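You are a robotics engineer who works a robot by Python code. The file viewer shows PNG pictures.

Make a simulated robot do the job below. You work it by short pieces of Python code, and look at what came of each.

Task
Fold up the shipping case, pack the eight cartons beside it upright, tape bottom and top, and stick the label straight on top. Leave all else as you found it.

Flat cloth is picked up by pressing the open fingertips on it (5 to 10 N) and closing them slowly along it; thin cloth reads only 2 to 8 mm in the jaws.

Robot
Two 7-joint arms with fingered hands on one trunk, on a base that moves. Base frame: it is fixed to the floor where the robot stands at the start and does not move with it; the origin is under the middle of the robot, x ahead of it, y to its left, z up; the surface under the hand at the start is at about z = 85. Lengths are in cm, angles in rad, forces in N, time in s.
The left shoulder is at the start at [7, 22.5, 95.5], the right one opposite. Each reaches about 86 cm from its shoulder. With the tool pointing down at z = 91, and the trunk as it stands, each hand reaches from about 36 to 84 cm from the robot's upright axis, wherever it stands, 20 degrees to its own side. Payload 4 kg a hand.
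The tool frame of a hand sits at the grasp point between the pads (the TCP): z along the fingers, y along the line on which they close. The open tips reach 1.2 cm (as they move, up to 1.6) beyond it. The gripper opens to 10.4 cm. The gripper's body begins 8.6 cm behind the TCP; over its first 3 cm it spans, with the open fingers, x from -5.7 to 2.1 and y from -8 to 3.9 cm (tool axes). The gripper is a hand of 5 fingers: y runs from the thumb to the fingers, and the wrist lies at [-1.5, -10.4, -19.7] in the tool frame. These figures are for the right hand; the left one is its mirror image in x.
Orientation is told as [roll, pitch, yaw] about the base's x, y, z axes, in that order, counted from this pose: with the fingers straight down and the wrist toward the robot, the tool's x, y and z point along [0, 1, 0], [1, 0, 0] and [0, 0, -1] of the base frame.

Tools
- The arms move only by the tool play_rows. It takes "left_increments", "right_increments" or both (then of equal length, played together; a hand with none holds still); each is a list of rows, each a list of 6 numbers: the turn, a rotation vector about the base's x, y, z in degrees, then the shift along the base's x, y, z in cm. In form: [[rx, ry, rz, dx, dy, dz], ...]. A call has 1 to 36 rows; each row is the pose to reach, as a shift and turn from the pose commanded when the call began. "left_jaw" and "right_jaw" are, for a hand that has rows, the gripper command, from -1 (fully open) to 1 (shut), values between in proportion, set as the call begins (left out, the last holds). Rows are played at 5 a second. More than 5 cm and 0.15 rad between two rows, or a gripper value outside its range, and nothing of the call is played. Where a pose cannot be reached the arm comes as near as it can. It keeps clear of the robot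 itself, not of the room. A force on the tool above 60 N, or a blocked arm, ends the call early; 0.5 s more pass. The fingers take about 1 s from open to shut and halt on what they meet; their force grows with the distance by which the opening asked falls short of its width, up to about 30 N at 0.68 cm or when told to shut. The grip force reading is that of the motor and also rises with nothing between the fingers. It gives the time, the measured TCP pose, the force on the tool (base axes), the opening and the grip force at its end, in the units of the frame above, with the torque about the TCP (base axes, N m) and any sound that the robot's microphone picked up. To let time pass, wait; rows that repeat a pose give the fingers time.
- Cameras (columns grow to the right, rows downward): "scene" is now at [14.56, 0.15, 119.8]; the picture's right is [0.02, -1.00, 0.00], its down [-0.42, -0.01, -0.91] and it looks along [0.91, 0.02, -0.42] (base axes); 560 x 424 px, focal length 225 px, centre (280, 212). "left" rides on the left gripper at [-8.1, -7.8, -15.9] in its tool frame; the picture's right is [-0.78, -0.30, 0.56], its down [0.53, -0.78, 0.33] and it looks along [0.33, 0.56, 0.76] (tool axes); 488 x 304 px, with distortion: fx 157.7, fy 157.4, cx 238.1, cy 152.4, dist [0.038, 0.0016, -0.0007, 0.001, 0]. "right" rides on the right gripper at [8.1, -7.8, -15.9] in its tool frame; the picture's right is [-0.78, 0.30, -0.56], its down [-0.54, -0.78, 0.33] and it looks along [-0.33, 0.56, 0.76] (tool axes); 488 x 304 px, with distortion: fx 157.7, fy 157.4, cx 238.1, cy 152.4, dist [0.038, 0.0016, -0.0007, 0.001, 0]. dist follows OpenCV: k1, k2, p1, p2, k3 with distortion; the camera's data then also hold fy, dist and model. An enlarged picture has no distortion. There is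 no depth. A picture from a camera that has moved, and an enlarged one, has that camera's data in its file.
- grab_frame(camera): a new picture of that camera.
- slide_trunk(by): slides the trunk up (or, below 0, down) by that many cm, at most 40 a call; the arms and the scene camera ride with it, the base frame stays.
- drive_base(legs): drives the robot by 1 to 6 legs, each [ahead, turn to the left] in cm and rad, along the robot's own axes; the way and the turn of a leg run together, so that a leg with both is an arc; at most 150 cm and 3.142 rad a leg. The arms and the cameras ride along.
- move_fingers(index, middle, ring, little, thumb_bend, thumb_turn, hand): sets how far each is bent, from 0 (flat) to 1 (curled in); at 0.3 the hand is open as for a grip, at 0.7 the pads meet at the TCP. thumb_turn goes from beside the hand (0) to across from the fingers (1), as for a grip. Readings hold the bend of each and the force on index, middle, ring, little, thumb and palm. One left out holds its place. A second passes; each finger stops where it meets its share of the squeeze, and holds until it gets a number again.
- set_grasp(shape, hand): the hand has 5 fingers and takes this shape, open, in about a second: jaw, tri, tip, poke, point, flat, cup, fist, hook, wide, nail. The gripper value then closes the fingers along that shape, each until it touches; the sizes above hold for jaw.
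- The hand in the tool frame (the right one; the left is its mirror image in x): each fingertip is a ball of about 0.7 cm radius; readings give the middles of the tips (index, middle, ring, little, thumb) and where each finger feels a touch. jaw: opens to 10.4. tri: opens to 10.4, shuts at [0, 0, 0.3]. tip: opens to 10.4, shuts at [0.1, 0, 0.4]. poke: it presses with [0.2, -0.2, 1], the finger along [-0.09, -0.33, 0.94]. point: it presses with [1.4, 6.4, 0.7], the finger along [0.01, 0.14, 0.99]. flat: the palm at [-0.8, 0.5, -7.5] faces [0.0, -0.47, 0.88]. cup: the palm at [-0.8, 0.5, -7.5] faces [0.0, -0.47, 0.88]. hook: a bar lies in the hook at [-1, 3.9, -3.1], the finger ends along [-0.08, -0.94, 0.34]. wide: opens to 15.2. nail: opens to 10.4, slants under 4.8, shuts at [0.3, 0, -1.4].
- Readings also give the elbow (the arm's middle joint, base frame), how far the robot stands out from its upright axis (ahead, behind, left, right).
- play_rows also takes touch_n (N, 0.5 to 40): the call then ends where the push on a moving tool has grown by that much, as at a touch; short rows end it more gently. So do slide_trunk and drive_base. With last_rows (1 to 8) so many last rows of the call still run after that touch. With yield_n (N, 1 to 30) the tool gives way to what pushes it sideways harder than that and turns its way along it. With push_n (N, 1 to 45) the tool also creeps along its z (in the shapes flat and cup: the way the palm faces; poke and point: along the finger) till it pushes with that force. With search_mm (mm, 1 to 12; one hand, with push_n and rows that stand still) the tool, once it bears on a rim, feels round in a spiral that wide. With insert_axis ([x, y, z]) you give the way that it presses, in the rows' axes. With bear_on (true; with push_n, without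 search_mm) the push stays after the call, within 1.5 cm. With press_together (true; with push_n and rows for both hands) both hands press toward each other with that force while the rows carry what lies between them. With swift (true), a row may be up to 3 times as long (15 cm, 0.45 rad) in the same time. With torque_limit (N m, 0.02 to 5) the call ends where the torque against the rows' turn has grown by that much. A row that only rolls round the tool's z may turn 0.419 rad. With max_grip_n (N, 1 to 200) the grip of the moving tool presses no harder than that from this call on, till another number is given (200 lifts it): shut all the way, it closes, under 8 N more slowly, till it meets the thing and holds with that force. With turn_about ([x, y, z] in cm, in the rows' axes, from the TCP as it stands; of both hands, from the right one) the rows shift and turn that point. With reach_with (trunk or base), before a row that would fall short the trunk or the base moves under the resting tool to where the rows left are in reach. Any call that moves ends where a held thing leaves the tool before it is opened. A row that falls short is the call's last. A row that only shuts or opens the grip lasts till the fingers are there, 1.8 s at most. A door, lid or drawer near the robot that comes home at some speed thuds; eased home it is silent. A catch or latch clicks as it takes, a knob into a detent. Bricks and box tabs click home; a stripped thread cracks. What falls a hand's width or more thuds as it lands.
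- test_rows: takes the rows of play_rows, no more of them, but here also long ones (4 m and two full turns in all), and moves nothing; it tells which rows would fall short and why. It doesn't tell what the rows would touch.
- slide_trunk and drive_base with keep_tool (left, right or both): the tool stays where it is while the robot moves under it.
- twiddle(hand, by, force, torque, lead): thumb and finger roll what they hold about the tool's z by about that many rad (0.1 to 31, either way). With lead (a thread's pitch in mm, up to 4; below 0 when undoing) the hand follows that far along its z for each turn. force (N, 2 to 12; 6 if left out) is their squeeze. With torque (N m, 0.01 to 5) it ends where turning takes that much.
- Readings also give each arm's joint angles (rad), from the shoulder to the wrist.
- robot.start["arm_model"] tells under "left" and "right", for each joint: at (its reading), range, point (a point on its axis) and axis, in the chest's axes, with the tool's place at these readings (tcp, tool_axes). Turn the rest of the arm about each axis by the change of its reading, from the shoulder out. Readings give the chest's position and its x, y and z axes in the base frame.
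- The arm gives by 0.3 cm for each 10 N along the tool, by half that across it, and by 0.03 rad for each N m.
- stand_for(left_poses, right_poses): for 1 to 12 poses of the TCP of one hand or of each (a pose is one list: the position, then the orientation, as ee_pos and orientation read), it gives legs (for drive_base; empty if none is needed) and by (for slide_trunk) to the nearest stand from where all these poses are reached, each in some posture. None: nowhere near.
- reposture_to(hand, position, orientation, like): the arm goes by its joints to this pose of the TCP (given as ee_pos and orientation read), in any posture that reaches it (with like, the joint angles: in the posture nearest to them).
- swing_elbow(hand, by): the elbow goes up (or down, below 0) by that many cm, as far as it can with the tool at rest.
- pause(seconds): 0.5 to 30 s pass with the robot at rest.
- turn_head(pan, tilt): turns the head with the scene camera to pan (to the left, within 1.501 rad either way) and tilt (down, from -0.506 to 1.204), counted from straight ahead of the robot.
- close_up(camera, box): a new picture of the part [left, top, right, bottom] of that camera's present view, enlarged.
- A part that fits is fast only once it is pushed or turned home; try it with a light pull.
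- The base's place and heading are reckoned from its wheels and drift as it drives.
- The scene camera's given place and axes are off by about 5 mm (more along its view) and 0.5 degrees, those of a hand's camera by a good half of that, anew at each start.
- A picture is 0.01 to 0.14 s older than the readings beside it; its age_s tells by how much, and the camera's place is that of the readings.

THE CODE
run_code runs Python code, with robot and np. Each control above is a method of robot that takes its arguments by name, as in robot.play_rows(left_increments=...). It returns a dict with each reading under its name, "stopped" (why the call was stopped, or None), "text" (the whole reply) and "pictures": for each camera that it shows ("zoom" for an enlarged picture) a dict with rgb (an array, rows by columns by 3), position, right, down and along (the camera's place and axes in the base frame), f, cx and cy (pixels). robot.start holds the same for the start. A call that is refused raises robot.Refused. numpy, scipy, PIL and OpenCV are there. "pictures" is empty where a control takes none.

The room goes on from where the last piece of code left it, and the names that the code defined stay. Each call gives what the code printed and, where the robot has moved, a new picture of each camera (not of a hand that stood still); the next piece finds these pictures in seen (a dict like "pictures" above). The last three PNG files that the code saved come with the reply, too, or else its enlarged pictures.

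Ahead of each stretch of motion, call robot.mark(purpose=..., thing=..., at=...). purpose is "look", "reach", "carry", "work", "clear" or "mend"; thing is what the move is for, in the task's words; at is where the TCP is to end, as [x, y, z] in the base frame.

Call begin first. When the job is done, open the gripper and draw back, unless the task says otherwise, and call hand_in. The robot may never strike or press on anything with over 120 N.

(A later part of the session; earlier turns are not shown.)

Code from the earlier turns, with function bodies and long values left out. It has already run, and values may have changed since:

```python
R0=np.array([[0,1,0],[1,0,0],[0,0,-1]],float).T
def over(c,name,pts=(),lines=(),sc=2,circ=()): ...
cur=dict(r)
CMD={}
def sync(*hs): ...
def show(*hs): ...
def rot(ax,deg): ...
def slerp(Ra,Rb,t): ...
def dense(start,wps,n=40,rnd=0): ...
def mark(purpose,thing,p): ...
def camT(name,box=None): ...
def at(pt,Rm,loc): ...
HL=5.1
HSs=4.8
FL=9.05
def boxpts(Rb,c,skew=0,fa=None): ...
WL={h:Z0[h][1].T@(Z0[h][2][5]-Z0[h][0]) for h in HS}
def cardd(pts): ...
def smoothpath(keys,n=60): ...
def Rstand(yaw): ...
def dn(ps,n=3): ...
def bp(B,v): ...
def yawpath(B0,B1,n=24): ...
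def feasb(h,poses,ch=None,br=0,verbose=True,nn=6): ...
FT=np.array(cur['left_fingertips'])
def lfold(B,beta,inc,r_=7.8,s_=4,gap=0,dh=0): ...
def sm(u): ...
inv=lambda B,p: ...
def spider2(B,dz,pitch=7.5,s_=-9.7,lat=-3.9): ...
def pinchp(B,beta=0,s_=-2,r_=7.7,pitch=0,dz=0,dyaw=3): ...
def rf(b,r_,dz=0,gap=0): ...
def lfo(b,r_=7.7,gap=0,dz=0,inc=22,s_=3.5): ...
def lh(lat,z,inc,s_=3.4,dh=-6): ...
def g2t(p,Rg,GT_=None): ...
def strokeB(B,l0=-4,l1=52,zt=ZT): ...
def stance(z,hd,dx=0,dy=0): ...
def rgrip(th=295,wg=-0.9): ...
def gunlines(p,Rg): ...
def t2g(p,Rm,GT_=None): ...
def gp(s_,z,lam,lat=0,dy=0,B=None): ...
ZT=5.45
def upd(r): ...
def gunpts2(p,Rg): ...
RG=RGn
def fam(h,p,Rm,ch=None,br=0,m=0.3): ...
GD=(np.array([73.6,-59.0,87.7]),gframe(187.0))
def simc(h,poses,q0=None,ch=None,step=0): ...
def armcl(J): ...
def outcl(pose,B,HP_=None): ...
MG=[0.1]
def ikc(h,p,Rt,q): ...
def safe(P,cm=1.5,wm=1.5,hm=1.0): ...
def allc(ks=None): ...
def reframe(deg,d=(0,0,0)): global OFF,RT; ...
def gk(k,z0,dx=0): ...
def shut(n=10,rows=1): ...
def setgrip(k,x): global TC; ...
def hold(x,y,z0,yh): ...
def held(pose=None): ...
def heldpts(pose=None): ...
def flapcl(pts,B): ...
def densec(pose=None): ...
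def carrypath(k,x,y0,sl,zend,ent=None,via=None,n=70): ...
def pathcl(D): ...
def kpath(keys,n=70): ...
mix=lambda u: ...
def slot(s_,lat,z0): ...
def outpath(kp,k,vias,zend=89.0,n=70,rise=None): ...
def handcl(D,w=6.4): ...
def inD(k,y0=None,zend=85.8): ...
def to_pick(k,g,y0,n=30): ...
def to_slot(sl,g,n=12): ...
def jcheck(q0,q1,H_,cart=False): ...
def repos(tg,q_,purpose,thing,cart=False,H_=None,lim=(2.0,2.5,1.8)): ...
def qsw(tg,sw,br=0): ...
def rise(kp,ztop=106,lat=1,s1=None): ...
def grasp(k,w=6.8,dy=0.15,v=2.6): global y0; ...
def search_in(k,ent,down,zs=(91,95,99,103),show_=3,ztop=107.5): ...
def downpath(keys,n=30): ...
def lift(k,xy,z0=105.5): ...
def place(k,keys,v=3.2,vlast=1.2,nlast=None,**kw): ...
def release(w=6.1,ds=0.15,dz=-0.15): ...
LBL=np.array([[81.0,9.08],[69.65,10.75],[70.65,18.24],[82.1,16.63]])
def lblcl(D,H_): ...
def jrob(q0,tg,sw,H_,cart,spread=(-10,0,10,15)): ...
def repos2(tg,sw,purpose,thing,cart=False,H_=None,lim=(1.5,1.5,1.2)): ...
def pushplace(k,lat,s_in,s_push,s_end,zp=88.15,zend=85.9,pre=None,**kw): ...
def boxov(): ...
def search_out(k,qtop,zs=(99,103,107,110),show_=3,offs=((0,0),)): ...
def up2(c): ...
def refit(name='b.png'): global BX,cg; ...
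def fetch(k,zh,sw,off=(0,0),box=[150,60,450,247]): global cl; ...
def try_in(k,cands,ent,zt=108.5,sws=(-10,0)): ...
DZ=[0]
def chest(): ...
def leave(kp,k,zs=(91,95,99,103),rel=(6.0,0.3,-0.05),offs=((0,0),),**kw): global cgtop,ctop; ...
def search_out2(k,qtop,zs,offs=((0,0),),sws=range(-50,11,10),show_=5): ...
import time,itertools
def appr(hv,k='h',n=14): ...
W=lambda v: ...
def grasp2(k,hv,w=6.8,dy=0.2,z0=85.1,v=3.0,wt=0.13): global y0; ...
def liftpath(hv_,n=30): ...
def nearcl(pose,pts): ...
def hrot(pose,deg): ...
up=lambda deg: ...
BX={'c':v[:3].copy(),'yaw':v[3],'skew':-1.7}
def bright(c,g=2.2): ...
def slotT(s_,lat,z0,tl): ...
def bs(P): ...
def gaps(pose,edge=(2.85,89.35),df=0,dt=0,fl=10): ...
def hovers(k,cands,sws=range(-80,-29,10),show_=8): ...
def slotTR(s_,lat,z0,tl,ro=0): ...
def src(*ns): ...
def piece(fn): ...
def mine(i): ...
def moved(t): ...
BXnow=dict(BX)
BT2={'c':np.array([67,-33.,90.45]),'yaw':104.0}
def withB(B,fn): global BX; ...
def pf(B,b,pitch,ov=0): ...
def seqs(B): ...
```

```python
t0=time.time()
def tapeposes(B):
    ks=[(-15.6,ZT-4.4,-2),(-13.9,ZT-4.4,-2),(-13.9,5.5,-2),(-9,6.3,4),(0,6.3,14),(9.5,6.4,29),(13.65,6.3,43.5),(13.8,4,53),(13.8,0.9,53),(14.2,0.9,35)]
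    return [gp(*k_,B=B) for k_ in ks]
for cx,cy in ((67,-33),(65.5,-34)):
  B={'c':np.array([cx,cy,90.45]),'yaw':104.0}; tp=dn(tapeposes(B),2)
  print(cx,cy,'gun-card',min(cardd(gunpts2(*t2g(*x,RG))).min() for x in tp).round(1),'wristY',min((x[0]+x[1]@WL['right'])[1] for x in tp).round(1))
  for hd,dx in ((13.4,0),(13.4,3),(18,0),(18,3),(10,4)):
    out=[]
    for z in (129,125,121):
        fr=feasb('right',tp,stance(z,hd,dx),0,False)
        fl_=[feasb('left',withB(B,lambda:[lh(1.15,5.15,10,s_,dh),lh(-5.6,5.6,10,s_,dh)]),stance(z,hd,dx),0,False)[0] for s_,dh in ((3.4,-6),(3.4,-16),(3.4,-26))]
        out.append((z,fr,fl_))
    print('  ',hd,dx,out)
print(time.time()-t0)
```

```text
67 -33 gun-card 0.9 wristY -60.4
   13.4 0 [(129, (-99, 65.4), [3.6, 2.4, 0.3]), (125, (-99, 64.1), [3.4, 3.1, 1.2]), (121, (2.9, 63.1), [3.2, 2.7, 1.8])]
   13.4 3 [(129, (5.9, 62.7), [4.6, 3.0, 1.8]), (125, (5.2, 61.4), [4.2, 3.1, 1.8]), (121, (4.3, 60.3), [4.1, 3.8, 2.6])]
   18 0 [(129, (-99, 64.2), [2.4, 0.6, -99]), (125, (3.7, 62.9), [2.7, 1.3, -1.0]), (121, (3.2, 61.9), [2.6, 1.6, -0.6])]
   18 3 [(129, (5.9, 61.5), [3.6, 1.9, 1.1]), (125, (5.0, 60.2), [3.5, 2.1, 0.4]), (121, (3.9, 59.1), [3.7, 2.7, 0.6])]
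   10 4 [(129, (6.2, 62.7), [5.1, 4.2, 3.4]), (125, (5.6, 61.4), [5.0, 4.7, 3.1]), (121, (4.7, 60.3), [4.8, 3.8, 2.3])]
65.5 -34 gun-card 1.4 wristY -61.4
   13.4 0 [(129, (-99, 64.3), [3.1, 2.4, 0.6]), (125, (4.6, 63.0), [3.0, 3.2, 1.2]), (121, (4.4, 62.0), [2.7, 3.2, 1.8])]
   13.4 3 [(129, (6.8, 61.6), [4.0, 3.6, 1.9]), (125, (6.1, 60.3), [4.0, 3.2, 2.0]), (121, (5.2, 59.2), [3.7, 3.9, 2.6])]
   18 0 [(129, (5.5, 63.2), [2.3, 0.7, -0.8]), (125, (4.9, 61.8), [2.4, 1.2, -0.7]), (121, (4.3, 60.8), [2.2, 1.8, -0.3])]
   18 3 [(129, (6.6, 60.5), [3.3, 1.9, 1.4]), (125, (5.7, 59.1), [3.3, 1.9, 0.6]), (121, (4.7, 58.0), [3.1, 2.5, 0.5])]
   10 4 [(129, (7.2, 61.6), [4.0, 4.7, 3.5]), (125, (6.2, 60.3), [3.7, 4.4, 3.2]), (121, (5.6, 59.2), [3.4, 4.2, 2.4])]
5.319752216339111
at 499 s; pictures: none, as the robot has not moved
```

```python
cr=camT('right'); 
axis=[((13.8,-13.9,0),(13.8,-13.9,140))]; edge=[((30,39,85),(30,-65.7,85))]
over(cr,'a.png',lines=axis+edge)
print({k:v for k,v in robot.start.items() if k in ('stands out','trunk travel left (down, up)','chest position')})
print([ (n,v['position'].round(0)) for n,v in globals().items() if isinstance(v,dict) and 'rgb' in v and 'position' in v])
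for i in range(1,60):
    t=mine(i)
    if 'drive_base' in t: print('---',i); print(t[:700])
```

```text
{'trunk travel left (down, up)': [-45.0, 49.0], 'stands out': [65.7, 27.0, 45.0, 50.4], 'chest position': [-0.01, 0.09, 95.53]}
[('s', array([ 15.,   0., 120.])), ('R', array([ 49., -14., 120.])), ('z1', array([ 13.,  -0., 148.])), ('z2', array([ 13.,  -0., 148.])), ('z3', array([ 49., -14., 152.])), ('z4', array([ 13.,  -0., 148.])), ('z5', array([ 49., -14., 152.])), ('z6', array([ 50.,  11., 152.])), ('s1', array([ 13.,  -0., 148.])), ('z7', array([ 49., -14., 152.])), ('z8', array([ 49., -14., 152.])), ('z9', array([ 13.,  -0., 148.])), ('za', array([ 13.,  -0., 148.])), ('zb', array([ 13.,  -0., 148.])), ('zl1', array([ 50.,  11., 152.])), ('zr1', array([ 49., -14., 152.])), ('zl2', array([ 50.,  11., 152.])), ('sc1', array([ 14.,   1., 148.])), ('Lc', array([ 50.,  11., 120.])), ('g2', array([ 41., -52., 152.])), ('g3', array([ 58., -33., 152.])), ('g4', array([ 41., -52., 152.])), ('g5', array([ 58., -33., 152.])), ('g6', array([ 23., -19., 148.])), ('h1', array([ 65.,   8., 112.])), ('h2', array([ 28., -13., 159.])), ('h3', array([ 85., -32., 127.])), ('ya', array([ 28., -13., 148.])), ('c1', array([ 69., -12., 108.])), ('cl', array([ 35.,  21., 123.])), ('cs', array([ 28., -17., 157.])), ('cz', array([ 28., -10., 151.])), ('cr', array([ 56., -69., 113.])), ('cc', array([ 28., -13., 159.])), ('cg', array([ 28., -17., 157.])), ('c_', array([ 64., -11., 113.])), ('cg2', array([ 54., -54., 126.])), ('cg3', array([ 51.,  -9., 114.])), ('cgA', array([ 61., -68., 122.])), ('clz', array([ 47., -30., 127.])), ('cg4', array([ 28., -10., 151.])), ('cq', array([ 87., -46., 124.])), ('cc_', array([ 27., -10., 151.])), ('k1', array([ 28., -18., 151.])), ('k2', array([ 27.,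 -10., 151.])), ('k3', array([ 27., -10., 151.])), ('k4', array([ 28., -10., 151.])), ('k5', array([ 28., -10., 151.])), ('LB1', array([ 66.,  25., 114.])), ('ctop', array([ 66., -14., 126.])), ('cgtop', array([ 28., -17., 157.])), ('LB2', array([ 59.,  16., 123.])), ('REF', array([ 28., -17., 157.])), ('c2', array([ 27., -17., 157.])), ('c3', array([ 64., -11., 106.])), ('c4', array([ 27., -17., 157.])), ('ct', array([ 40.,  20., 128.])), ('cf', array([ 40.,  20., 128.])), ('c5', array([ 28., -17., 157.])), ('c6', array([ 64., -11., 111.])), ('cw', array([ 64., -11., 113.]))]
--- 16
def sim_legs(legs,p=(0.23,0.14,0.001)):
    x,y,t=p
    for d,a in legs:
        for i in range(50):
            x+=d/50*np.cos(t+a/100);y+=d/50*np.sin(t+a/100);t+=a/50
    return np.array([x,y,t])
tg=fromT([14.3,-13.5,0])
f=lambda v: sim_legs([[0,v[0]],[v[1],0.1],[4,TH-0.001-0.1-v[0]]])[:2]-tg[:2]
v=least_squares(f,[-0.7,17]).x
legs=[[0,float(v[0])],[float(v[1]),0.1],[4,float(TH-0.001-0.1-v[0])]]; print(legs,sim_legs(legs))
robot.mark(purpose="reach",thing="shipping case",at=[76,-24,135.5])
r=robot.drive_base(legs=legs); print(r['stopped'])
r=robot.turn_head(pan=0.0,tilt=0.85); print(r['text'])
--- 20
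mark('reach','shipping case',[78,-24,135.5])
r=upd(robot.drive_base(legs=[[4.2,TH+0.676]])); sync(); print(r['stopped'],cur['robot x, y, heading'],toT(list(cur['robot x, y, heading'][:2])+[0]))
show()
at 499 s; pictures: a.png
```

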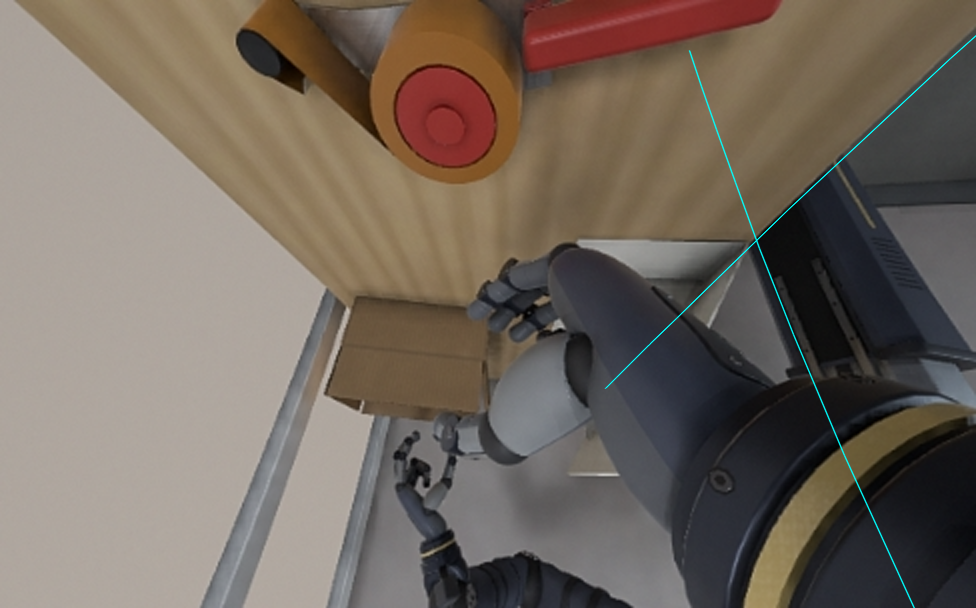

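```python
def handS(h,w):
    """spheres (centre,radius) of a hand in shape jaw/wide at opening w"""
    o=w/2+0.7; S_=[]
    tz=np.interp(o,[0.7,3.6,5.9,8.3],[0.4,0.4,0.3,-1.3])
    pip=(np.interp(o,[0.7,3.65,5.9,8.3],[3.7,5.2,6.2,7.0]),np.interp(o,[0.7,3.65,5.9,8.3],[-2.2,-2.6,-3.3,-4.3]))
    dip=(np.interp(o,[0.7,3.65,5.9,8.3],[2.3,4.9,6.4,8.1]),np.interp(o,[0.7,3.65,5.9,8.3],[-0.2,-0.5,-1.0,-2.7]))
    for xm,xt,dz in ((-1.2,-0.6,0),(0.9,1.1,0),(2.9,2.8,-0.35),(4.8,4.3,-1.7)):
        P_=np.array([(xm,2.9,-7.0),((xm+xt)/2,pip[0],pip[1]+dz*0.6),(xt,dip[0],dip[1]+dz),(xt,o,tz+dz)])
        for i in range(3):
            for t in (0,0.5): S_.append((*(P_[i]+(P_[i+1]-P_[i])*t),(1.05,0.9,0.8)[i]))
        S_.append((*P_[3],0.72))
    mc=np.interp(o,[0.7,3.8,6,8.4],[-3.9,-4.5,-5.2,-6.0]); ip=np.interp(o,[0.7,3.8,6,8.4],[-2.0,-4.3,-5.9,-7.7])
    for p_,r_ in (((0,-o,tz-0.1),0.75),((0,ip,tz-1.7),0.95),((0,(ip+mc)/2,tz-3.3),0.95),((0,mc,-5),1.2),((-0.3,mc*0.8,-7),1.8),((-0.5,-2.5,-8.5),1.8)): S_.append((*p_,r_))
    for x in (-0.8,1.7,4.1):
        for y,z in ((1.5,-8),(-0.7,-9.3),(-2.8,-10.8)): S_.append((x,y,z,1.6))
    ax=np.array([0,0.6,0.8])
    for d,r_ in ((0,4.4),(3,3.4),(6,3.4),(7.5,3.3)): S_.append((*(np.array([1.5,-10.44,-19.72])+d*ax),r_))
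    S_+=[(-8.1-0.33*1.2,-7.8-0.56*1.2,-15.9-0.76*1.2,2.1),(-5.5,-9.3,-18,1.2),(-3.5,-10,-19,1.2)]
    S_=np.array(S_)
    if h=='right': S_[:,0]*=-1
    return S_
def sph(S_,pose): return S_[:,:3]@pose[1].T+pose[0],S_[:,3]
def hh(SL_,pl,SR_,pr):
    a,ra=sph(SL_,pl); b,rb=sph(SR_,pr); return round(float((np.linalg.norm(a[:,None]-b[None],axis=2)-ra[:,None]-rb[None]).min()),1)
def flapd(S_,pose,B,side,beta):
    """distance of hand spheres to a flap (side L,R,N,F) folded inward by beta"""
    a,ra=sph(S_,pose); q=(a-B['c'])@rot('z',B['yaw']); s_,lat,z=q[:,1],-q[:,0],q[:,2]; b=np.radians(beta)
    u,v,hw,hz,ho={'R':(lat,s_,12.75,HL,9.18),'L':(-lat,s_,12.75,HL,9.18),'N':(s_,lat,8.75,HSs,13.18),'F':(-s_,lat,8.75,HSs,13.18)}[side]
    du,dz=u-ho,z-hz; r_=-du*np.sin(b)+dz*np.cos(b); n=du*np.cos(b)+dz*np.sin(b)
    d=np.sqrt(n**2+np.maximum(np.maximum(-r_,r_-FL),0)**2+np.maximum(np.abs(v)-hw,0)**2)-0.15-ra
    return round(float(d.min()),1)
SW=handS('left',15.2); SRc=handS('right',0.3)
WF=np.array([1.1,8.35,-1.3]); WT=np.array([0,-8.35,-1.4])
def lw(B,pt,loc,th=0,ro=6,yw=0): return at(bp(B,pt),rot('z',B['yaw']-90+yw)@rot('y',th)@rot('x',-ro)@R0,loc)
def shp(sg,beta,r_,lat,gap=0):
    b=np.radians(beta); return [sg*(13.03-r_*np.sin(b)+(1.0+gap)*np.cos(b)),lat,HSs+r_*np.cos(b)+(1.0+gap)*np.sin(b)]
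B=BXnow; pr0=pinchp(B,0,s_=0,dyaw=0)
for ro,lt in ((0,-2.6),(6,-2.3),(10,-1.7)):
    print('roll',ro)
    for nm,ps in (('far0',lw(B,shp(-1,0,7.4,lt-1.1),WF,0,ro)),('far60',lw(B,shp(-1,60,7.0,lt-1.1),WF,0,ro)),('far110',lw(B,shp(-1,110,6.5,lt-1.1),WF,0,ro)),('near0',lw(B,shp(1,-10,7.6,lt),WT,0,ro)),('near60',lw(B,shp(1,60,6.5,lt),WT,0,ro)),('sp120',lw(B,shp(1,120,5.2,lt),WT,0,ro)),('sp100',lw(B,shp(1,100,4.7,lt),WT,0,ro))):
        print(' ',nm,'hands',hh(SW,ps,SRc,pr0),'L',flapd(SW,ps,B,'L',0),'R',flapd(SW,ps,B,'R',0),'N',flapd(SW,ps,B,'N',-10),'fing',inv(B,ps[0]+ps[1]@WF).round(1))
    print('  fold',[(b,pi,hh(SW,ps,SRc,pinchp(B,b,s_=0,pitch=pi,dyaw=0)),flapd(SW,ps,B,'R',b)) for b,pi in ((32,0),(38,0),(38,8),(44,8))])
```

```text
roll 0
  far0 hands 3.1 L 1.6 R 9.8 N 10.8 fing [-14.   -3.7  12.2]
  far60 hands 4.5 L 0.7 R 8.8 N 3.8 fing [-7.5 -3.7  9.2]
  far110 hands 5.6 L 0.6 R 3.6 N 2.4 fing [-6.6 -3.7  3.5]
  near0 hands 5.0 L 1.3 R 9.8 N -1.0 fing [-1.4 -3.7 12. ]
  near60 hands 4.4 L 0.6 R 8.4 N 5.1 fing [-8.8 -3.7  8.8]
  sp120 hands 4.0 L 0.6 R 3.2 N 4.4 fing [-8.7 -3.7  3. ]
  sp100 hands 4.0 L 0.6 R 4.8 N 4.1 fing [-8.5 -3.7  4.9]
  fold [(32, 0, 0.7, 4.4), (38, 0, -0.1, 3.7), (38, 8, 0.5, 3.7), (44, 8, -0.3, 2.9)]
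roll 6
  far0 hands 4.6 L 1.4 R 9.9 N 10.8 fing [-14.   -3.4  12.2]
  far60 hands 5.0 L 0.3 R 9.7 N 3.8 fing [-7.5 -3.4  9.2]
  far110 hands 6.0 L 0.1 R 5.2 N 2.4 fing [-6.6 -3.4  3.5]
  near0 hands 5.1 L 1.3 R 9.9 N -1.0 fing [-1.4 -3.4 11.9]
  near60 hands 4.9 L 0.3 R 9.7 N 5.1 fing [-8.8 -3.4  8.7]
  sp120 hands 4.0 L 0.1 R 4.7 N 4.2 fing [-8.7 -3.4  2.9]
  sp100 hands 4.2 L 0.1 R 6.2 N 4.1 fing [-8.5 -3.4  4.8]
  fold [(32, 0, 1.2, 4.9), (38, 0, 0.4, 4.1), (38, 8, 1.0, 4.1), (44, 8, 0.2, 3.3)]
roll 10
  far0 hands 5.2 L 1.6 R 9.5 N 10.8 fing [-14.   -2.8  12.2]
  far60 hands 4.8 L 0.5 R 9.4 N 3.8 fing [-7.5 -2.8  9.2]
  far110 hands 6.0 L 0.0 R 5.9 N 2.4 fing [-6.6 -2.8  3.5]
  near0 hands 4.8 L 1.5 R 9.4 N -1.0 fing [-1.4 -2.8 11.8]
  near60 hands 4.8 L 0.6 R 9.4 N 5.1 fing [-8.8 -2.8  8.6]
  sp120 hands 4.1 L 0.1 R 5.4 N 4.0 fing [-8.7 -2.8  2.8]
  sp100 hands 4.5 L 0.1 R 6.8 N 4.1 fing [-8.5 -2.8  4.7]
  fold [(32, 0, 1.1, 4.8), (38, 0, 0.4, 4.0), (38, 8, 0.9, 4.0), (44, 8, 0.2, 3.2)]
at 499 s; pictures: none, as the robot has not moved
```

```python
out=[]
for sp,sf,ro,yw in itertools.product((0,-2,-3.5,-6,-8),(-8.5,-6.5),(0,8,16),(-12,0,12)):
    best_=None
    for lt in np.arange(-5,1,0.25):
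        ps=lw(B,[sf,lt,4.9],WF,0,ro,yw); dl=flapd(SW,ps,B,'L',0)
        if dl>=0.35:
            best_=(hh(SW,ps,SRc,pinchp(B,32,s_=sp,pitch=-15,dyaw=0)),sp,sf,ro,yw,lt,dl,flapd(SW,ps,B,'R',32),inv(B,ps[0]+ps[1]@WT).round(1)); break
    if best_: out.append(best_)
for sp in (0,-2,-3.5,-6,-8):
    for o in sorted([o for o in out if o[1]==sp],key=lambda t:-t[0])[:3]: print(o)
```

```text
(0.5, 0, -6.5, 16, 12, np.float64(-3.5), 0.5, 3.8, array([9.6, 1. , 5.3]))
(0.4, 0, -6.5, 0, 0, np.float64(-3.75), 0.5, 4.5, array([10.2, -2.6,  5. ]))
(0.3, 0, -6.5, 8, 0, np.float64(-2.75), 0.4, 4.5, array([10.2, -1.7,  5.2]))
(0.7, -2, -6.5, 0, 0, np.float64(-3.75), 0.5, 4.5, array([10.2, -2.6,  5. ]))
(0.7, -2, -6.5, 16, 12, np.float64(-3.5), 0.5, 3.8, array([9.6, 1. , 5.3]))
(0.6, -2, -6.5, 8, 0, np.float64(-2.75), 0.4, 4.5, array([10.2, -1.7,  5.2]))
(1.6, -3.5, -6.5, 0, 0, np.float64(-3.75), 0.5, 4.5, array([10.2, -2.6,  5. ]))
(1.4, -3.5, -6.5, 0, -12, np.float64(-1.75), 0.4, 4.1, array([10.1, -4.1,  5. ]))
(1.4, -3.5, -6.5, 16, 12, np.float64(-3.5), 0.5, 3.8, array([9.6, 1. , 5.3]))
(2.9, -6, -6.5, 0, 0, np.float64(-3.75), 0.5, 4.5, array([10.2, -2.6,  5. ]))
(2.6, -6, -6.5, 0, 12, np.float64(-4.5), 0.5, 3.2, array([9.6, 0. , 5. ]))
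(2.6, -6, -6.5, 8, 12, np.float64(-4.0), 0.5, 3.5, array([9.6, 0.5, 5.2]))
(4.0, -8, -6.5, 0, 0, np.float64(-3.75), 0.5, 4.5, array([10.2, -2.6,  5. ]))
(3.7, -8, -6.5, 0, 12, np.float64(-4.5), 0.5, 3.2, array([9.6, 0. , 5. ]))
(3.7, -8, -6.5, 16, 12, np.float64(-3.5), 0.5, 3.8, array([9.6, 1. , 5.3]))
at 499 s; pictures: none, as the robot has not moved
```

```python
cN,RN=chest(); hdN=np.degrees(np.arctan2(RN[1,0],RN[0,0])); print(hdN)
def st(hd,d,z):
    m=np.radians((hd+hdN)/2); return (np.r_[cN[:2]+d*np.array([np.cos(m),np.sin(m)]),z],rot('z',hd))
def leftseq(B0,B1,lt=-3.6):
    a=[lw(B0,[-9,lt,17.5],WF,0,0),lw(B0,[-15.3,lt,16],WF,0,0),lw(B0,shp(-1,0,7.4,lt,0.6),WF,0,0)]
    b=[lw(B0,shp(-1,b_,r_,lt),WF,0,0) for b_,r_ in ((30,7.2),(60,7),(90,6.8),(115,6.8))]
    c=[lw(B0,[11,lt+1.1,12],WT,0,0),lw(B0,[13,lt+1.1,16],WT,0,0),lw(B0,[17,lt+1.1,15.5],WT,0,0),lw(B0,shp(1,-10,7.6,lt+1.1,0.5),WT,0,0)]
    d=[lw(B0,shp(1,b_,r_,lt+1.1),WT,0,0) for b_,r_ in ((30,7),(60,6),(90,4.6),(115,4.2))]
    e=[lw(B_,[-6.5,lt,4.9],WF,0,0) for B_ in yawpath(B0,B1,4)]
    f=withB(B1,lambda:[lw(B1,[-6.5,lt,16],WF,0,0),at(bp(B1,[0,-11,19]),slerp(e[-1][1],lfo(0)[1],0.7),FT[1]),lfo(0,gap=1.5),lfo(30),lfo(65,8.1,inc=18),lh(1.15,5.15,10),lh(-5.6,5.6,10)])
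    return dict(a=a,b=b,c=c,d=d,e=e,f=f)
def rightseq(B0,B1):
    a=[pinchp(B0,0,s_=-3.5,dz=4.5,dyaw=0),pinchp(B0,0,s_=-3.5,dyaw=0)]
    b=[pinchp(B_,0,s_=-3.5,dyaw=0) for B_ in yawpath(B0,B1,4)]
    c=withB(B1,lambda:[pinchp(B1,32,s_=-3.5,pitch=-15,dyaw=0),pinchp(B1,66,s_=-3.5,pitch=-33,dyaw=0),rf(30,6.9,gap=2),rf(60,6.3),rf(90,6)])
    g=g2t(*GD,RG); d=[(g[0]+[0,0,12],g[1]),g,(g[0]+[0,0,10],g[1])]
    return dict(a=a,b=b,c=c,d=d,e=tapeposes(B1))
def simall2(hd,d,z,B1,ql0=None,qr0=None,verbose=False):
    MG[0]=0.1; ql=np.array(cur['left_joint angles']); qr=np.array(cur['right_joint angles']); res=[]
    for u in np.linspace(0,1,11)[1:]:
        ql,o=simc('left',[CMD['left']],ql,st(hdN+(hd-hdN)*u,d*u,cN[2])); res.append(o)
    c1,R1=st(hd,d,cN[2]); pr=(c1+R1@RN.T@(CMD['right'][0]-cN),R1@RN.T@CMD['right'][1])
    for u in np.linspace(0,1,5)[1:]:
        ch=st(hd,d,cN[2]+(z-cN[2])*u); ql,o=simc('left',[CMD['left']],ql,ch); res.append(o); qr,o2=simc('right',[pr],qr,ch)
    print('turn L',np.min(res,0)[:3],ql,'R',pr[0],o2,qr)
    for h,S_,q_,p_ in (('left',leftseq(BXnow,B1),ql if ql0 is None else ql0,CMD['left']),('right',rightseq(BXnow,B1),qr if qr0 is None else qr0,pr)):
        for key,ps in S_.items():
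            q_,o=simc(h,dense(p_,ps,n=8 if key in 'af' or (h=='right' and key in 'de') else 3),q_,ch); p_=ps[-1]; print(' ',h,key,o,q_)
BT2={'c':np.array([66.5,-33.8,90.45]),'yaw':104.0}
simall2(10,4,128,BT2)
```

```text
-17.08692476050804
turn L [13.6 11.1 20.7] [ 1.53  0.31 -1.43  1.62  1.11 -1.5   0.91] R [ 74.81 -25.54 106.93] (13.0, 7.7, 21.3, 0.0) [ 0.65  1.08 -0.69  1.72  1.98 -1.1   2.38]
  left a (8.8, 11.1, 20.7, 0.0) [ 1.37  0.22 -1.46  1.24  0.92 -1.08  0.79]
  left b (6.2, 10.3, 17.7, 0.0) [ 1.2   0.38 -1.56  1.55  0.67 -1.05  1.04]
  left c (6.2, 6.3, 12.8, 0.0) [ 1.32  0.51 -1.5   1.88  0.77 -1.27  1.12]
  left d (6.9, 7.0, 12.8, 0.0) [ 1.22  0.36 -1.55  1.49  0.71 -1.04  1.01]
  left e (-6.5, 11.6, 6.6, 3.1) [ 0.94 -0.4  -1.46  1.24  0.26 -1.74  1.58]
  left f (-6.5, 7.0, 1.4, 4.5) [ 1.01  0.38 -1.55  1.69  1.45 -0.54 -0.52]
  right a (-1.4, 3.8, 18.9, 53.4) [ 1.51  1.29 -2.33  2.44  2.63  0.69  2.82]
  right b (-0.8, 1.6, 21.0, 90.7) [ 2.17  1.94 -2.57  2.22  2.63  0.17  2.82]
  right c (4.3, 0.7, 14.2, 75.1) [ 1.78  1.55 -2.47  1.64  2.63 -0.99  3.  ]
  right d (14.7, 1.2, 20.9, 45.6) [ 1.8   2.44 -2.57  2.32  2.63  0.11  3.  ]
  right e (8.3, 2.2, 8.5, 88.6) [-0.85  0.82  0.46  1.89  2.65 -1.1  -0.41]
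at 499 s; pictures: none, as the robot has not moved
```

```python
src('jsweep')
hd,dd,zt=10,4,128; ch=st(hd,dd,zt)
def pinB(B,b,dz=0): return pinchp(B,b,s_=-3.5,pitch=-min(0.5*b,15+0.35*max(0,b-30)),dz=dz,dyaw=0)
def rightseq(B0,B1):
    a=[pinB(B0,0)]; b=[pinB(B0,32),pinB(B0,64)]
    c=[pinB(B_,60) for B_ in yawpath(B0,B1,4)]
    c2=withB(B1,lambda:[rf(30,6.9,gap=2),rf(60,6.3),rf(90,6)])
    g=g2t(*GD,RG); d=[(g[0]+[0,0,12],g[1]),g,(g[0]+[0,0,10],g[1])]
    return dict(a=a,b=b,c=c,c2=c2,d=d,e=tapeposes(B1))
hvR=pinB(BXnow,0,dz=5)
MG[0]=0.1
for br in (0,1):
  for sw,ca,wa,q0 in fam('right',*hvR,ch,br,0.15):
    if sw%20 or abs(sw)>90: continue
    q_=q0; p_=hvR; res=[]
    for key,ps in rightseq(BXnow,BT2).items():
        q_,o=simc('right',dense(p_,ps,n=8 if key in ('d','e') else 3),q_,ch); p_=ps[-1]; res.append((key,o))
    print(br,sw,q0,res)
```

```text
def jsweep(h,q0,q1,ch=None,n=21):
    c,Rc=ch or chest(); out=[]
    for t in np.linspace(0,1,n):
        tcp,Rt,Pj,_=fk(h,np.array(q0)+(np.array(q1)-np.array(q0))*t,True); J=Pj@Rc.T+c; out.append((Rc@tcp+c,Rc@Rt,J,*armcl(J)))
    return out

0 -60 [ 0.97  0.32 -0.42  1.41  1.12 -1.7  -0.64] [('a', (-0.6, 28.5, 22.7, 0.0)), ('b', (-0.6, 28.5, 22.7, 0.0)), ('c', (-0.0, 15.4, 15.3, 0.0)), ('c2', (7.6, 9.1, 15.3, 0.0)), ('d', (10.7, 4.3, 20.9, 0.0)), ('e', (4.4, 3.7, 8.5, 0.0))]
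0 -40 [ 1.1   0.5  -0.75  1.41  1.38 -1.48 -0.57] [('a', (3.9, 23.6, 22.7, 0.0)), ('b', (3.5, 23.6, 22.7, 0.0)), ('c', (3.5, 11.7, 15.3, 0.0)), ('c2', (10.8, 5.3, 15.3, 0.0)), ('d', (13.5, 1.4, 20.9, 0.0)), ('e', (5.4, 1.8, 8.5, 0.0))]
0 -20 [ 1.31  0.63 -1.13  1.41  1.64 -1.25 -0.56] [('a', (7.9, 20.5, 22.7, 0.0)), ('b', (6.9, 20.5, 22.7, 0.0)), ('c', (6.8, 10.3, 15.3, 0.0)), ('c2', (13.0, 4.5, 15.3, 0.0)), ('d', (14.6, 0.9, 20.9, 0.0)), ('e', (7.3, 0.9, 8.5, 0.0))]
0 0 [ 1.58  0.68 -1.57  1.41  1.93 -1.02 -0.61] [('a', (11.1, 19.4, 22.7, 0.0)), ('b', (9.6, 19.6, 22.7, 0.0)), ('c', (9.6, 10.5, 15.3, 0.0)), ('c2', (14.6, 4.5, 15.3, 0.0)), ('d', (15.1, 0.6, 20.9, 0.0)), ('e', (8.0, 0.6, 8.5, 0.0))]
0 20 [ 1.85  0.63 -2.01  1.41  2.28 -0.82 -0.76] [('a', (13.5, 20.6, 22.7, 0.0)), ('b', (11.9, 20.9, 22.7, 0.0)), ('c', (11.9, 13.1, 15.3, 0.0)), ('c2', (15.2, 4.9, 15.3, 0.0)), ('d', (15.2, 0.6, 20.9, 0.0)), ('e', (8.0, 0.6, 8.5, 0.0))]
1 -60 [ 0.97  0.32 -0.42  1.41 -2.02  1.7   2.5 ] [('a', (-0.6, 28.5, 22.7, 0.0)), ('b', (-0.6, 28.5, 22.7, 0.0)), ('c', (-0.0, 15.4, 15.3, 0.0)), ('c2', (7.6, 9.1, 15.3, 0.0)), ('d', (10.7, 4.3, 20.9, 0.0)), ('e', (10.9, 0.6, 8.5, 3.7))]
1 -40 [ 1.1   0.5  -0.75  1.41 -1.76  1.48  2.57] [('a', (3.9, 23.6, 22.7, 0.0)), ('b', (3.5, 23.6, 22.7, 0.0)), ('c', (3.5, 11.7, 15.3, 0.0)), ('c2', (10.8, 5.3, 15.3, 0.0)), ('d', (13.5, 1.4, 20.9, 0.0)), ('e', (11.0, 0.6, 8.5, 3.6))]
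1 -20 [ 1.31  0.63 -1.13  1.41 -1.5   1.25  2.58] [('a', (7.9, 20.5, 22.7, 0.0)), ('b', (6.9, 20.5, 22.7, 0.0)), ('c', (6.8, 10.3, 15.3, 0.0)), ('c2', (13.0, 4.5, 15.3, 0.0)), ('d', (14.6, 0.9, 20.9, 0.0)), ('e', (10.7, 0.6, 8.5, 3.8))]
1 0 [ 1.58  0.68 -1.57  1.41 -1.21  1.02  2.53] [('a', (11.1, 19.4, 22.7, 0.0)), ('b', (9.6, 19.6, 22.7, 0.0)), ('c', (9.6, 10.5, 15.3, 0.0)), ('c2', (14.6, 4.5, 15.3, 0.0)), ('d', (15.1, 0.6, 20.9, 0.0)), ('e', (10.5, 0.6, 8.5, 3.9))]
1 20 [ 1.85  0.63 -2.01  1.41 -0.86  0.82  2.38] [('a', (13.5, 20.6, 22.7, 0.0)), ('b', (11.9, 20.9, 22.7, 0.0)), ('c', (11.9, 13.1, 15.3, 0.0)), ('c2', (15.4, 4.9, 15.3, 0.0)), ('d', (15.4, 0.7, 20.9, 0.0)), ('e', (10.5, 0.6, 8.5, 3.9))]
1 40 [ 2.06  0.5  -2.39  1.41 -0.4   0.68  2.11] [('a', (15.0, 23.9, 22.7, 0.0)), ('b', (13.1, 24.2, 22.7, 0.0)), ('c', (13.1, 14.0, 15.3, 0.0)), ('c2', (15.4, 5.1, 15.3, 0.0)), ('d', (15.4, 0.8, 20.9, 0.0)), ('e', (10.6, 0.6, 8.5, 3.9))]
at 499 s; pictures: none, as the robot has not moved
```

```python
def leftseq(B0,B1,lt=-3.6):
    a=[lw(B0,[-9,lt,17.5],WF,0,0),lw(B0,[-15.3,lt,16],WF,0,0),lw(B0,shp(-1,0,7.4,lt,0.6),WF,0,0)]
    b=[lw(B0,shp(-1,b_,r_,lt),WF,0,0) for b_,r_ in ((30,7.2),(60,7),(90,6.8),(115,6.8))]
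    c=[lw(B0,[11,lt+1.1,12],WT,0,0),lw(B0,[13,lt+1.1,16],WT,0,0),lw(B0,[17,lt+1.1,15.5],WT,0,0),lw(B0,shp(1,-10,7.6,lt+1.1,0.5),WT,0,0)]
    d=[lw(B0,shp(1,b_,r_,lt+1.1),WT,0,0) for b_,r_ in ((30,7),(60,6),(90,4.6),(115,4.2))]
    up_=lw(B0,[-6.5,lt,17],WF,0,0); tg=withB(B1,lambda:lfo(0,gap=2.0))
    e=[up_,at(bp(B0,[-3,-9,19]),slerp(up_[1],tg[1],0.45),FT[1]),at(bp(B1,[0,-20,17]),slerp(up_[1],tg[1],0.9),FT[1]),tg]
    f=withB(B1,lambda:[lfo(30),lfo(65,8.1,inc=18),lh(1.15,5.15,10)])
    g=withB(B1,lambda:[lh(-5.6,5.6,10)])
    return dict(a=a,b=b,c=c,d=d,e=e,f=f,g=g)
def simall3(hd,d,z1,z2,B1,swr):
    MG[0]=0.1; ql=np.array(cur['left_joint angles']); res=[]
    for u in np.linspace(0,1,11)[1:]:
        ql,o=simc('left',[CMD['left']],ql,st(hdN+(hd-hdN)*u,d*u,cN[2])); res.append(o)
    ch=st(hd,d,z1); ql,o=simc('left',[CMD['left']]*2,ql,ch)
    qr=min(fam('right',*hvR,ch,0,0.15),key=lambda x:abs(x[0]-swr))[3]
    for h,S_,q_,p_ in (('left',leftseq(BXnow,B1),ql,CMD['left']),('right',rightseq(BXnow,B1),qr,hvR)):
        ch=st(hd,d,z1); res=[]
        for key,ps in S_.items():
            if (h,key) in (('left','g'),('right','e')):
                for z in np.linspace(z1,z2,4): ch=st(hd,d,z); q_,o=simc(h,[p_],q_,ch)
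                res.append(('sink',o[:2]))
            q_,o=simc(h,dense(p_,ps,n=8 if (h=='left' and key in 'ae') or (h=='right' and key in ('d','e')) else 3),q_,ch); p_=ps[-1]; res.append((key,o[:2]+((o[3],) if o[3] else ())))
        print(' ',h[0],res)
for hd,d,z1,z2,swr in ((10,4,137,128,-40),(10,4,137,128,-55),(10,4,128,128,-50),(13,4,137,130,-50),(13,4,130,130,-50),(8,5,137,128,-50)):
    print(hd,d,z1,z2,swr); simall3(hd,d,z1,z2,BT2,swr)
```

```text
10 4 137 128 -40
  l [('a', (11.1, 11.6)), ('b', (6.2, 12.0)), ('c', (6.2, 6.8)), ('d', (7.1, 7.8)), ('e', (6.7, -0.0)), ('f', (-1.9, 7.5)), ('sink', (0.8, 17.4)), ('g', (0.8, 11.3))]
  r [('a', (7.2, 23.9)), ('b', (7.1, 24.2)), ('c', (7.6, 12.4)), ('c2', (15.6, 6.8)), ('d', (16.6, 1.4)), ('sink', (17.6, 3.2)), ('e', (13.6, 1.8, 22.3))]
10 4 137 128 -55
  l [('a', (11.1, 11.6)), ('b', (6.2, 12.0)), ('c', (6.2, 6.8)), ('d', (7.1, 7.8)), ('e', (6.7, -0.0)), ('f', (-1.9, 7.5)), ('sink', (0.8, 17.4)), ('g', (0.8, 11.3))]
  r [('a', (2.9, 27.3)), ('b', (2.9, 27.5)), ('c', (4.0, 14.7)), ('c2', (12.5, 9.0)), ('d', (14.2, 1.9)), ('sink', (17.4, 1.6)), ('e', (13.1, 1.2, 21.5))]
10 4 128 128 -50
  l [('a', (8.8, 11.1)), ('b', (6.2, 10.3)), ('c', (6.2, 6.3)), ('d', (6.9, 7.0)), ('e', (5.1, -0.4)), ('f', (0.5, 6.7)), ('sink', (0.5, 17.6)), ('g', (0.5, 11.5))]
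  r [('a', (1.7, 25.8)), ('b', (1.5, 25.8)), ('c', (1.8, 13.2)), ('c2', (9.3, 6.7)), ('d', (12.4, 1.4)), ('sink', (17.4, 1.8)), ('e', (13.3, 1.2, 21.8))]
13 4 137 130 -50
  l [('a', (10.3, 12.3)), ('b', (5.6, 12.7)), ('c', (5.6, 7.2)), ('d', (6.5, 8.3)), ('e', (6.3, 0.4)), ('f', (-3.1, 7.9)), ('sink', (-0.8, 18.4)), ('g', (-0.8, 12.2))]
  r [('a', (4.5, 25.9)), ('b', (4.5, 26.0)), ('c', (5.4, 13.4)), ('c2', (13.7, 7.7)), ('d', (15.2, 1.8)), ('sink', (18.1, 2.0)), ('e', (15.7, 1.8, 18.7))]
13 4 130 130 -50
  l [('a', (8.4, 11.8)), ('b', (5.6, 11.1)), ('c', (5.6, 6.7)), ('d', (6.3, 7.5)), ('e', (5.1, 0.0)), ('f', (-1.0, 7.2)), ('sink', (-1.0, 18.6)), ('g', (-1.0, 12.4))]
  r [('a', (2.4, 25.6)), ('b', (2.2, 25.6)), ('c', (2.7, 12.8)), ('c2', (10.2, 6.4)), ('d', (12.9, 2.2)), ('sink', (18.0, 2.4)), ('e', (14.6, 2.0, 21.3))]
8 5 137 128 -50
  l [('a', (12.2, 10.8)), ('b', (6.9, 11.1)), ('c', (6.9, 6.3)), ('d', (7.9, 7.2)), ('e', (7.1, -0.6)), ('f', (-0.0, 7.0)), ('sink', (2.1, 16.8)), ('g', (2.1, 10.7))]
  r [('a', (4.7, 25.8)), ('b', (4.7, 26.0)), ('c', (5.5, 13.5)), ('c2', (13.7, 7.6)), ('d', (15.4, 0.5)), ('sink', (17.4, 2.8)), ('e', (16.1, 0.8, 21.8))]
at 499 s; pictures: none, as the robot has not moved
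```

```python
ch=st(10,4,128)
for s_,dh in ((3.5,-6),(3.5,4),(0.5,-6),(3.5,-16)):
  print('s,dh',s_,dh)
  for nm,ps in withB(BT2,lambda:[('lfo0',lfold(BX,0,22,7.7,s_,1.5,dh)),('lfo0 inc35',lfold(BX,0,35,7.7,s_,1.5,dh)),('lfo65',lfold(BX,65,18,8.1,s_,0,dh)),('lh',lh(1.15,5.15,10,s_,dh)),('lh inc16',lh(1.15,5.15,16,s_,dh)),('lh-5.6',lh(-5.6,5.6,10,s_,dh))]):
    print('  ',nm,'wrist',(ps[0]+ps[1]@WL['left']).round(0),[(x[0],round(float(x[1]),1),round(float(x[2]))) for x in fam('left',*ps,ch,0,0.15) if x[0]%20==0 and -80<=x[0]<=60])
```

```text
s,dh 3.5 -6
   lfo0 wrist [ 58.  -1. 119.] [(-80, -4.6, 26), (-60, -2.4, 18), (-40, 0.4, 12), (-20, 3.7, 8), (0, 6.7, 7), (20, 8.7, 9), (40, 8.9, 14)]
   lfo0 inc35 wrist [ 58.  -5. 123.] [(-60, -3.1, 21), (-40, 1.1, 15), (-20, 5.9, 11), (0, 10.0, 10), (20, 12.4, 12), (40, 12.4, 16)]
   lfo65 wrist [ 60.  -9. 114.] [(-80, -5.0, 29), (-60, -3.2, 23), (-40, -0.9, 18), (-20, 1.3, 15), (0, 4.9, 15), (20, 8.1, 17)]
   lh wrist [ 60. -10. 106.] [(-80, -4.0, 29), (-60, -3.7, 24), (-40, -0.8, 20), (-20, 0.6, 18), (0, 2.2, 18), (20, 5.1, 20)]
   lh inc16 wrist [ 60. -12. 109.] [(-80, -4.2, 30), (-60, -4.3, 24), (-40, -0.9, 20), (-20, 0.2, 18), (0, 3.0, 18), (20, 6.4, 21), (40, 7.8, 25)]
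   lh-5.6 wrist [ 59.  -4. 106.] [(-80, -3.8, 26), (-60, -2.2, 19), (-40, 0.4, 14), (-20, 1.6, 12), (0, 2.4, 12), (20, 4.1, 14)]
s,dh 3.5 4
   lfo0 wrist [ 54.  -2. 119.] [(-80, -4.1, 26), (-60, -4.1, 18), (-40, -1.7, 11), (-20, 2.0, 7), (0, 5.0, 7), (20, 5.8, 9), (40, 5.8, 14)]
   lfo0 inc35 wrist [ 55.  -5. 123.] [(-60, -4.3, 21), (-40, -0.2, 15), (-20, 4.9, 11), (0, 9.2, 10), (20, 10.3, 12), (40, 10.3, 16)]
   lfo65 wrist [ 56. -10. 114.] [(-80, -4.1, 29), (-60, -4.5, 22), (-40, -2.2, 17), (-20, -0.4, 15), (0, 3.5, 15), (20, 5.3, 18), (40, 5.3, 22)]
   lh wrist [ 56. -11. 106.] [(-80, -4.0, 28), (-60, -4.0, 23), (-40, -1.7, 19), (-20, -0.6, 17), (0, 0.7, 18), (20, 3.5, 21), (40, 4.3, 26)]
   lh inc16 wrist [ 56. -12. 109.] [(-80, -3.3, 29), (-60, -4.9, 24), (-40, -2.1, 20), (-20, -0.8, 18), (0, 1.8, 18), (20, 4.5, 21), (40, 5.0, 26)]
   lh-5.6 wrist [ 54.  -5. 106.] [(-80, -3.1, 25), (-60, -3.8, 18), (-40, -1.5, 13), (-20, -0.3, 11), (0, 0.2, 11), (20, 1.9, 14)]
s,dh 0.5 -6
   lfo0 wrist [ 60.   0. 119.] [(-80, -5.0, 26), (-60, -1.0, 18), (-40, 1.9, 12), (-20, 5.2, 8), (0, 8.1, 7), (20, 10.3, 9), (40, 11.3, 14)]
   lfo0 inc35 wrist [ 61.  -4. 123.] [(-60, -1.9, 21), (-40, 2.1, 15), (-20, 6.9, 11), (0, 10.9, 10), (20, 13.9, 12), (40, 14.5, 16)]
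   lfo65 wrist [ 63.  -8. 114.] [(-80, -5.7, 29), (-60, -3.0, 23), (-40, 0.0, 18), (-20, 2.4, 16), (0, 5.9, 15), (20, 9.2, 17)]
   lh wrist [ 63. -10. 106.] [(-80, -4.9, 30), (-60, -4.1, 24), (-40, -0.2, 20), (-20, 1.1, 18), (0, 2.9, 18), (20, 5.8, 20), (40, 8.1, 25)]
   lh inc16 wrist [ 63. -11. 109.] [(-80, -4.7, 30), (-60, -4.8, 25), (-40, -0.7, 21), (-20, 0.9, 19), (0, 3.7, 19), (20, 7.1, 21), (40, 9.2, 25)]
   lh-5.6 wrist [ 62.  -3. 106.] [(-80, -4.6, 26), (-60, -1.2, 20), (-40, 1.6, 15), (-20, 2.8, 12), (0, 3.8, 12), (20, 5.5, 14), (40, 7.3, 19)]
s,dh 3.5 -16
   lfo0 wrist [ 62.  -1. 119.] [(-80, -5.6, 26), (-60, -0.7, 19), (-40, 2.1, 13), (-20, 5.5, 9), (0, 8.5, 8), (20, 10.9, 10)]
   lfo0 inc35 wrist [ 61.  -5. 123.] [(-60, -2.0, 22), (-40, 2.0, 16), (-20, 6.9, 12), (0, 11.0, 11), (20, 14.1, 13), (40, 14.9, 17)]
   lfo65 wrist [ 64.  -9. 114.] [(-80, -5.5, 30), (-60, -3.7, 24), (-40, 0.0, 19), (-20, 2.6, 17), (0, 6.2, 16), (20, 9.7, 18)]
   lh wrist [ 65. -10. 106.] [(-80, -4.8, 30), (-60, -5.1, 25), (-40, -1.2, 21), (-20, 0.9, 19), (0, 2.8, 19), (40, 8.6, 25)]
   lh inc16 wrist [ 65. -11. 109.] [(-80, -4.6, 31), (-60, -5.6, 26), (-40, -1.6, 22), (-20, 0.5, 20), (0, 3.4, 20), (20, 7.2, 22)]
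   lh-5.6 wrist [ 63.  -4. 106.] [(-80, -4.5, 27), (-60, -1.2, 21), (-40, 1.7, 16), (-20, 3.0, 13), (0, 4.2, 13), (40, 8.0, 19)]
at 499 s; pictures: none, as the robot has not moved
```

```python
def setsw(h,pose,ch,sw): return min(fam(h,*pose,ch,0,0.1),key=lambda x:abs(x[0]-sw))[3]
def getsw(h,pose,q,ch):
    f_=fam(h,*pose,ch,0,-1); return min(f_,key=lambda x:np.abs(x[3]-q).sum())[0]
def guncarry(p0,R0_,B,n=40):
    hv=gp(-16.2,ZT+2.0,2,B=B); keys=[p0,p0+[0.8,0,6],p0+[6,1.5,14],p0+[14,6.5,20.5],hv[0]+[-2.0,-7,2.2],hv[0]]
    return [(k_,slerp(R0_,hv[1],sm(np.clip((i/n-0.1)/0.8,0,1)))) for i,k_ in enumerate(smoothpath(keys,n))]
def leftseq2(B0,B1):
    S_=leftseq(B0,B1); up_=S_['e'][0]; tg=withB(B1,lambda:lfo(0,gap=2.0,inc=28))
    S_['e']=[up_,at(bp(B0,[-5,-1,20]),slerp(up_[1],tg[1],0.35),FT[1]),at(bp(B1,[0,-17,18]),slerp(up_[1],tg[1],0.85),FT[1]),tg]
    return S_
def simall4(hd,d,z1,z2,B1,swl,swr,swr2):
    MG[0]=0.1; ch=st(hd,d,z1); ql=setsw('left',CMD['left'],ch,swl); qr=setsw('right',hvR,ch,swr)
    R_=rightseq(BXnow,B1); g=g2t(*GD,RG); R2_={k_:R_[k_] for k_ in ('a','b','c','c2')}; R2_['d']=R_['d'][:2]; R2_['carry']=guncarry(*g,B1); R2_['e']=R_['e']
    for h,S_,q_,p_ in (('left',leftseq2(BXnow,B1),ql,CMD['left']),('right',R2_,qr,hvR)):
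        ch=st(hd,d,z1); res=[]
        for key,ps in S_.items():
            if (h,key)==('right','d') and swr2 is not None: q_=setsw(h,p_,ch,swr2)
            if (h,key) in (('left','g'),('right','carry')):
                for z in np.linspace(z1,z2,4): ch=st(hd,d,z); q_,o=simc(h,[p_],q_,ch)
            q_,o=simc(h,dense(p_,ps,n=1 if key=='carry' else 5),q_,ch); p_=ps[-1]; res.append((key,o[:2]+((o[3],) if o[3] else ()),getsw(h,p_,q_,ch)))
        print(' ',h[0],res)
for a_ in ((10,4,128,128,20,-35,-65),(10,4,128,128,35,-35,None),(10,4,131,131,25,-40,-65),(12,4,130,130,30,-40,-60)):
    print(a_); simall4(*a_[:4],BT2,*a_[4:])
print('now sw',getsw('left',CMD['left'],np.array(cur['left_joint angles']),chest()))
```

```text
(10, 4, 128, 128, 20, -35, -65)
  l [('a', (13.7, 12.0), 20), ('b', (9.1, 11.7), 20), ('c', (9.1, 7.5), 20), ('d', (10.1, 8.3), 20), ('e', (9.9, 3.9), 10), ('f', (2.3, 8.6), 0), ('g', (2.3, 11.7), 0)]
  r [('a', (5.0, 22.6), -35), ('b', (4.4, 22.6), -25), ('c', (4.3, 11.1), -15), ('c2', (11.4, 5.0), -5), ('d', (9.4, 6.6), -40), ('carry', (3.7, 3.2), -65), ('e', (2.9, 10.2), -55)]
(10, 4, 128, 128, 35, -35, None)
  l [('a', (15.6, 14.5), 35), ('b', (10.5, 14.5), 35), ('c', (10.5, 10.6), 35), ('d', (11.6, 11.4), 35), ('e', (10.4, 5.7), 25), ('f', (3.3, 10.2), 10), ('g', (3.1, 12.3), 10)]
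  r [('a', (5.0, 22.6), -35), ('b', (4.4, 22.6), -25), ('c', (4.3, 11.1), -15), ('c2', (11.4, 5.0), -5), ('d', (13.9, 1.3), 15), ('carry', (7.8, 1.3), -30), ('e', (5.8, 2.5), -5)]
(10, 4, 131, 131, 25, -40, -65)
  l [('a', (15.9, 12.9), 25), ('b', (9.8, 12.9), 20), ('c', (9.8, 8.5), 20), ('d', (10.9, 9.4), 25), ('e', (10.4, 5.1), 20), ('f', (2.4, 9.9), 0), ('g', (2.4, 12.5), 5)]
  r [('a', (5.3, 23.7), -40), ('b', (5.0, 23.7), -35), ('c', (5.1, 11.8), -20), ('c2', (12.4, 5.7), -10), ('d', (9.1, 7.7), -45), ('carry', (3.4, 3.2), -75), ('e', (2.8, 10.2), -60)]
(12, 4, 130, 130, 30, -40, -60)
  l [('a', (15.8, 14.0), 30), ('b', (9.9, 13.9), 30), ('c', (9.9, 9.7), 30), ('d', (11.0, 10.5), 30), ('e', (10.4, 5.6), 20), ('f', (1.8, 10.1), 0), ('g', (1.8, 12.4), 5)]
  r [('a', (4.8, 23.4), -40), ('b', (4.4, 23.4), -35), ('c', (4.5, 11.5), -20), ('c2', (11.8, 5.3), -10), ('d', (9.3, 7.7), -40), ('carry', (3.9, 3.2), -65), ('e', (3.1, 10.2), -50)]
now sw 0
at 499 s; pictures: none, as the robot has not moved
```

```python
cref=camT('scene')
mark('reach','long top flap of the case',np.array([74.8,-25.5,107]))
r=upd(robot.drive_base(legs=[[4.0,float(np.radians(10-hdN))]],keep_tool='left')); print(r['stopped'],[l for l in r['text'].split('\n') if 'leant' in l or 'short' in l])
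sync('right'); show()
if not r['stopped']:
    r=upd(robot.slide_trunk(by=-8.7,keep_tool='both')); print(r['stopped']); show()
c_,R_c=chest(); print(c_,np.degrees(np.arctan2(R_c[1,0],R_c[0,0])))
cs=camT('scene'); over(cs,'a.png',lines=boxpts(Rstand(BX['yaw']),BX['c'],BX['skew'],{('x+',1):-10})[1]+gunlines(*GD)+[((46.6,7.3,111.8),(45.8,-34.75,111.8)),((93.5,39,85),(93.5,-65.7,85)),((30,-65.7,85),(93.5,-65.7,85))]+[((*LBL[i],92.65),(*LBL[(i+1)%4],92.65)) for i in range(4)])
```

```text
None []
l p [ 72.5   -4.91 109.31] err [ 0.07  0.33 -0.16] 0.6deg F [ 0.07 -0.21  0.  ] w 5.49 ff [0.0, 0.0, 0.0, 0.0, 0.1, 0.0] el [ 50.65  22.61 131.47] q [1.401, 0.3, -1.534, 1.599, 0.977, -1.372, 0.956]
r p [ 74.9  -25.5  107.07] err [0. 0. 0.] 0.0deg F [-0.21 -0.07 -0.1 ] w 6.01 ff [0.0, 0.0, 0.1, 0.0, 0.1, 0.0] el [ 44.37 -59.47 120.94] q [0.536, 0.993, -0.714, 1.583, 1.965, -1.037, 2.187]
None
l p [ 72.58  -4.92 109.34] err [ 0.15  0.32 -0.13] 0.6deg F [-0.69  1.51  0.6 ] w 5.49 ff [0.1, 0.0, 0.1, 0.0, 0.1, 0.1] el [ 50.9   22.51 126.98] q [1.529, 0.297, -1.436, 1.611, 1.108, -1.497, 0.913]
r p [ 75.13 -25.36 107.14] err [0.23 0.14 0.07] 0.1deg F [ 0.69 -0.1   0.2 ] w 6.01 ff [0.1, 0.0, 0.0, 0.1, 0.0, 0.1] el [ 44.78 -60.97 115.69] q [0.648, 1.072, -0.67, 1.707, 1.984, -1.112, 2.368]
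[ 17.88 -14.17 128.03] 10.190663472267037
at 505 s; pictures: scene, right, a.png
```

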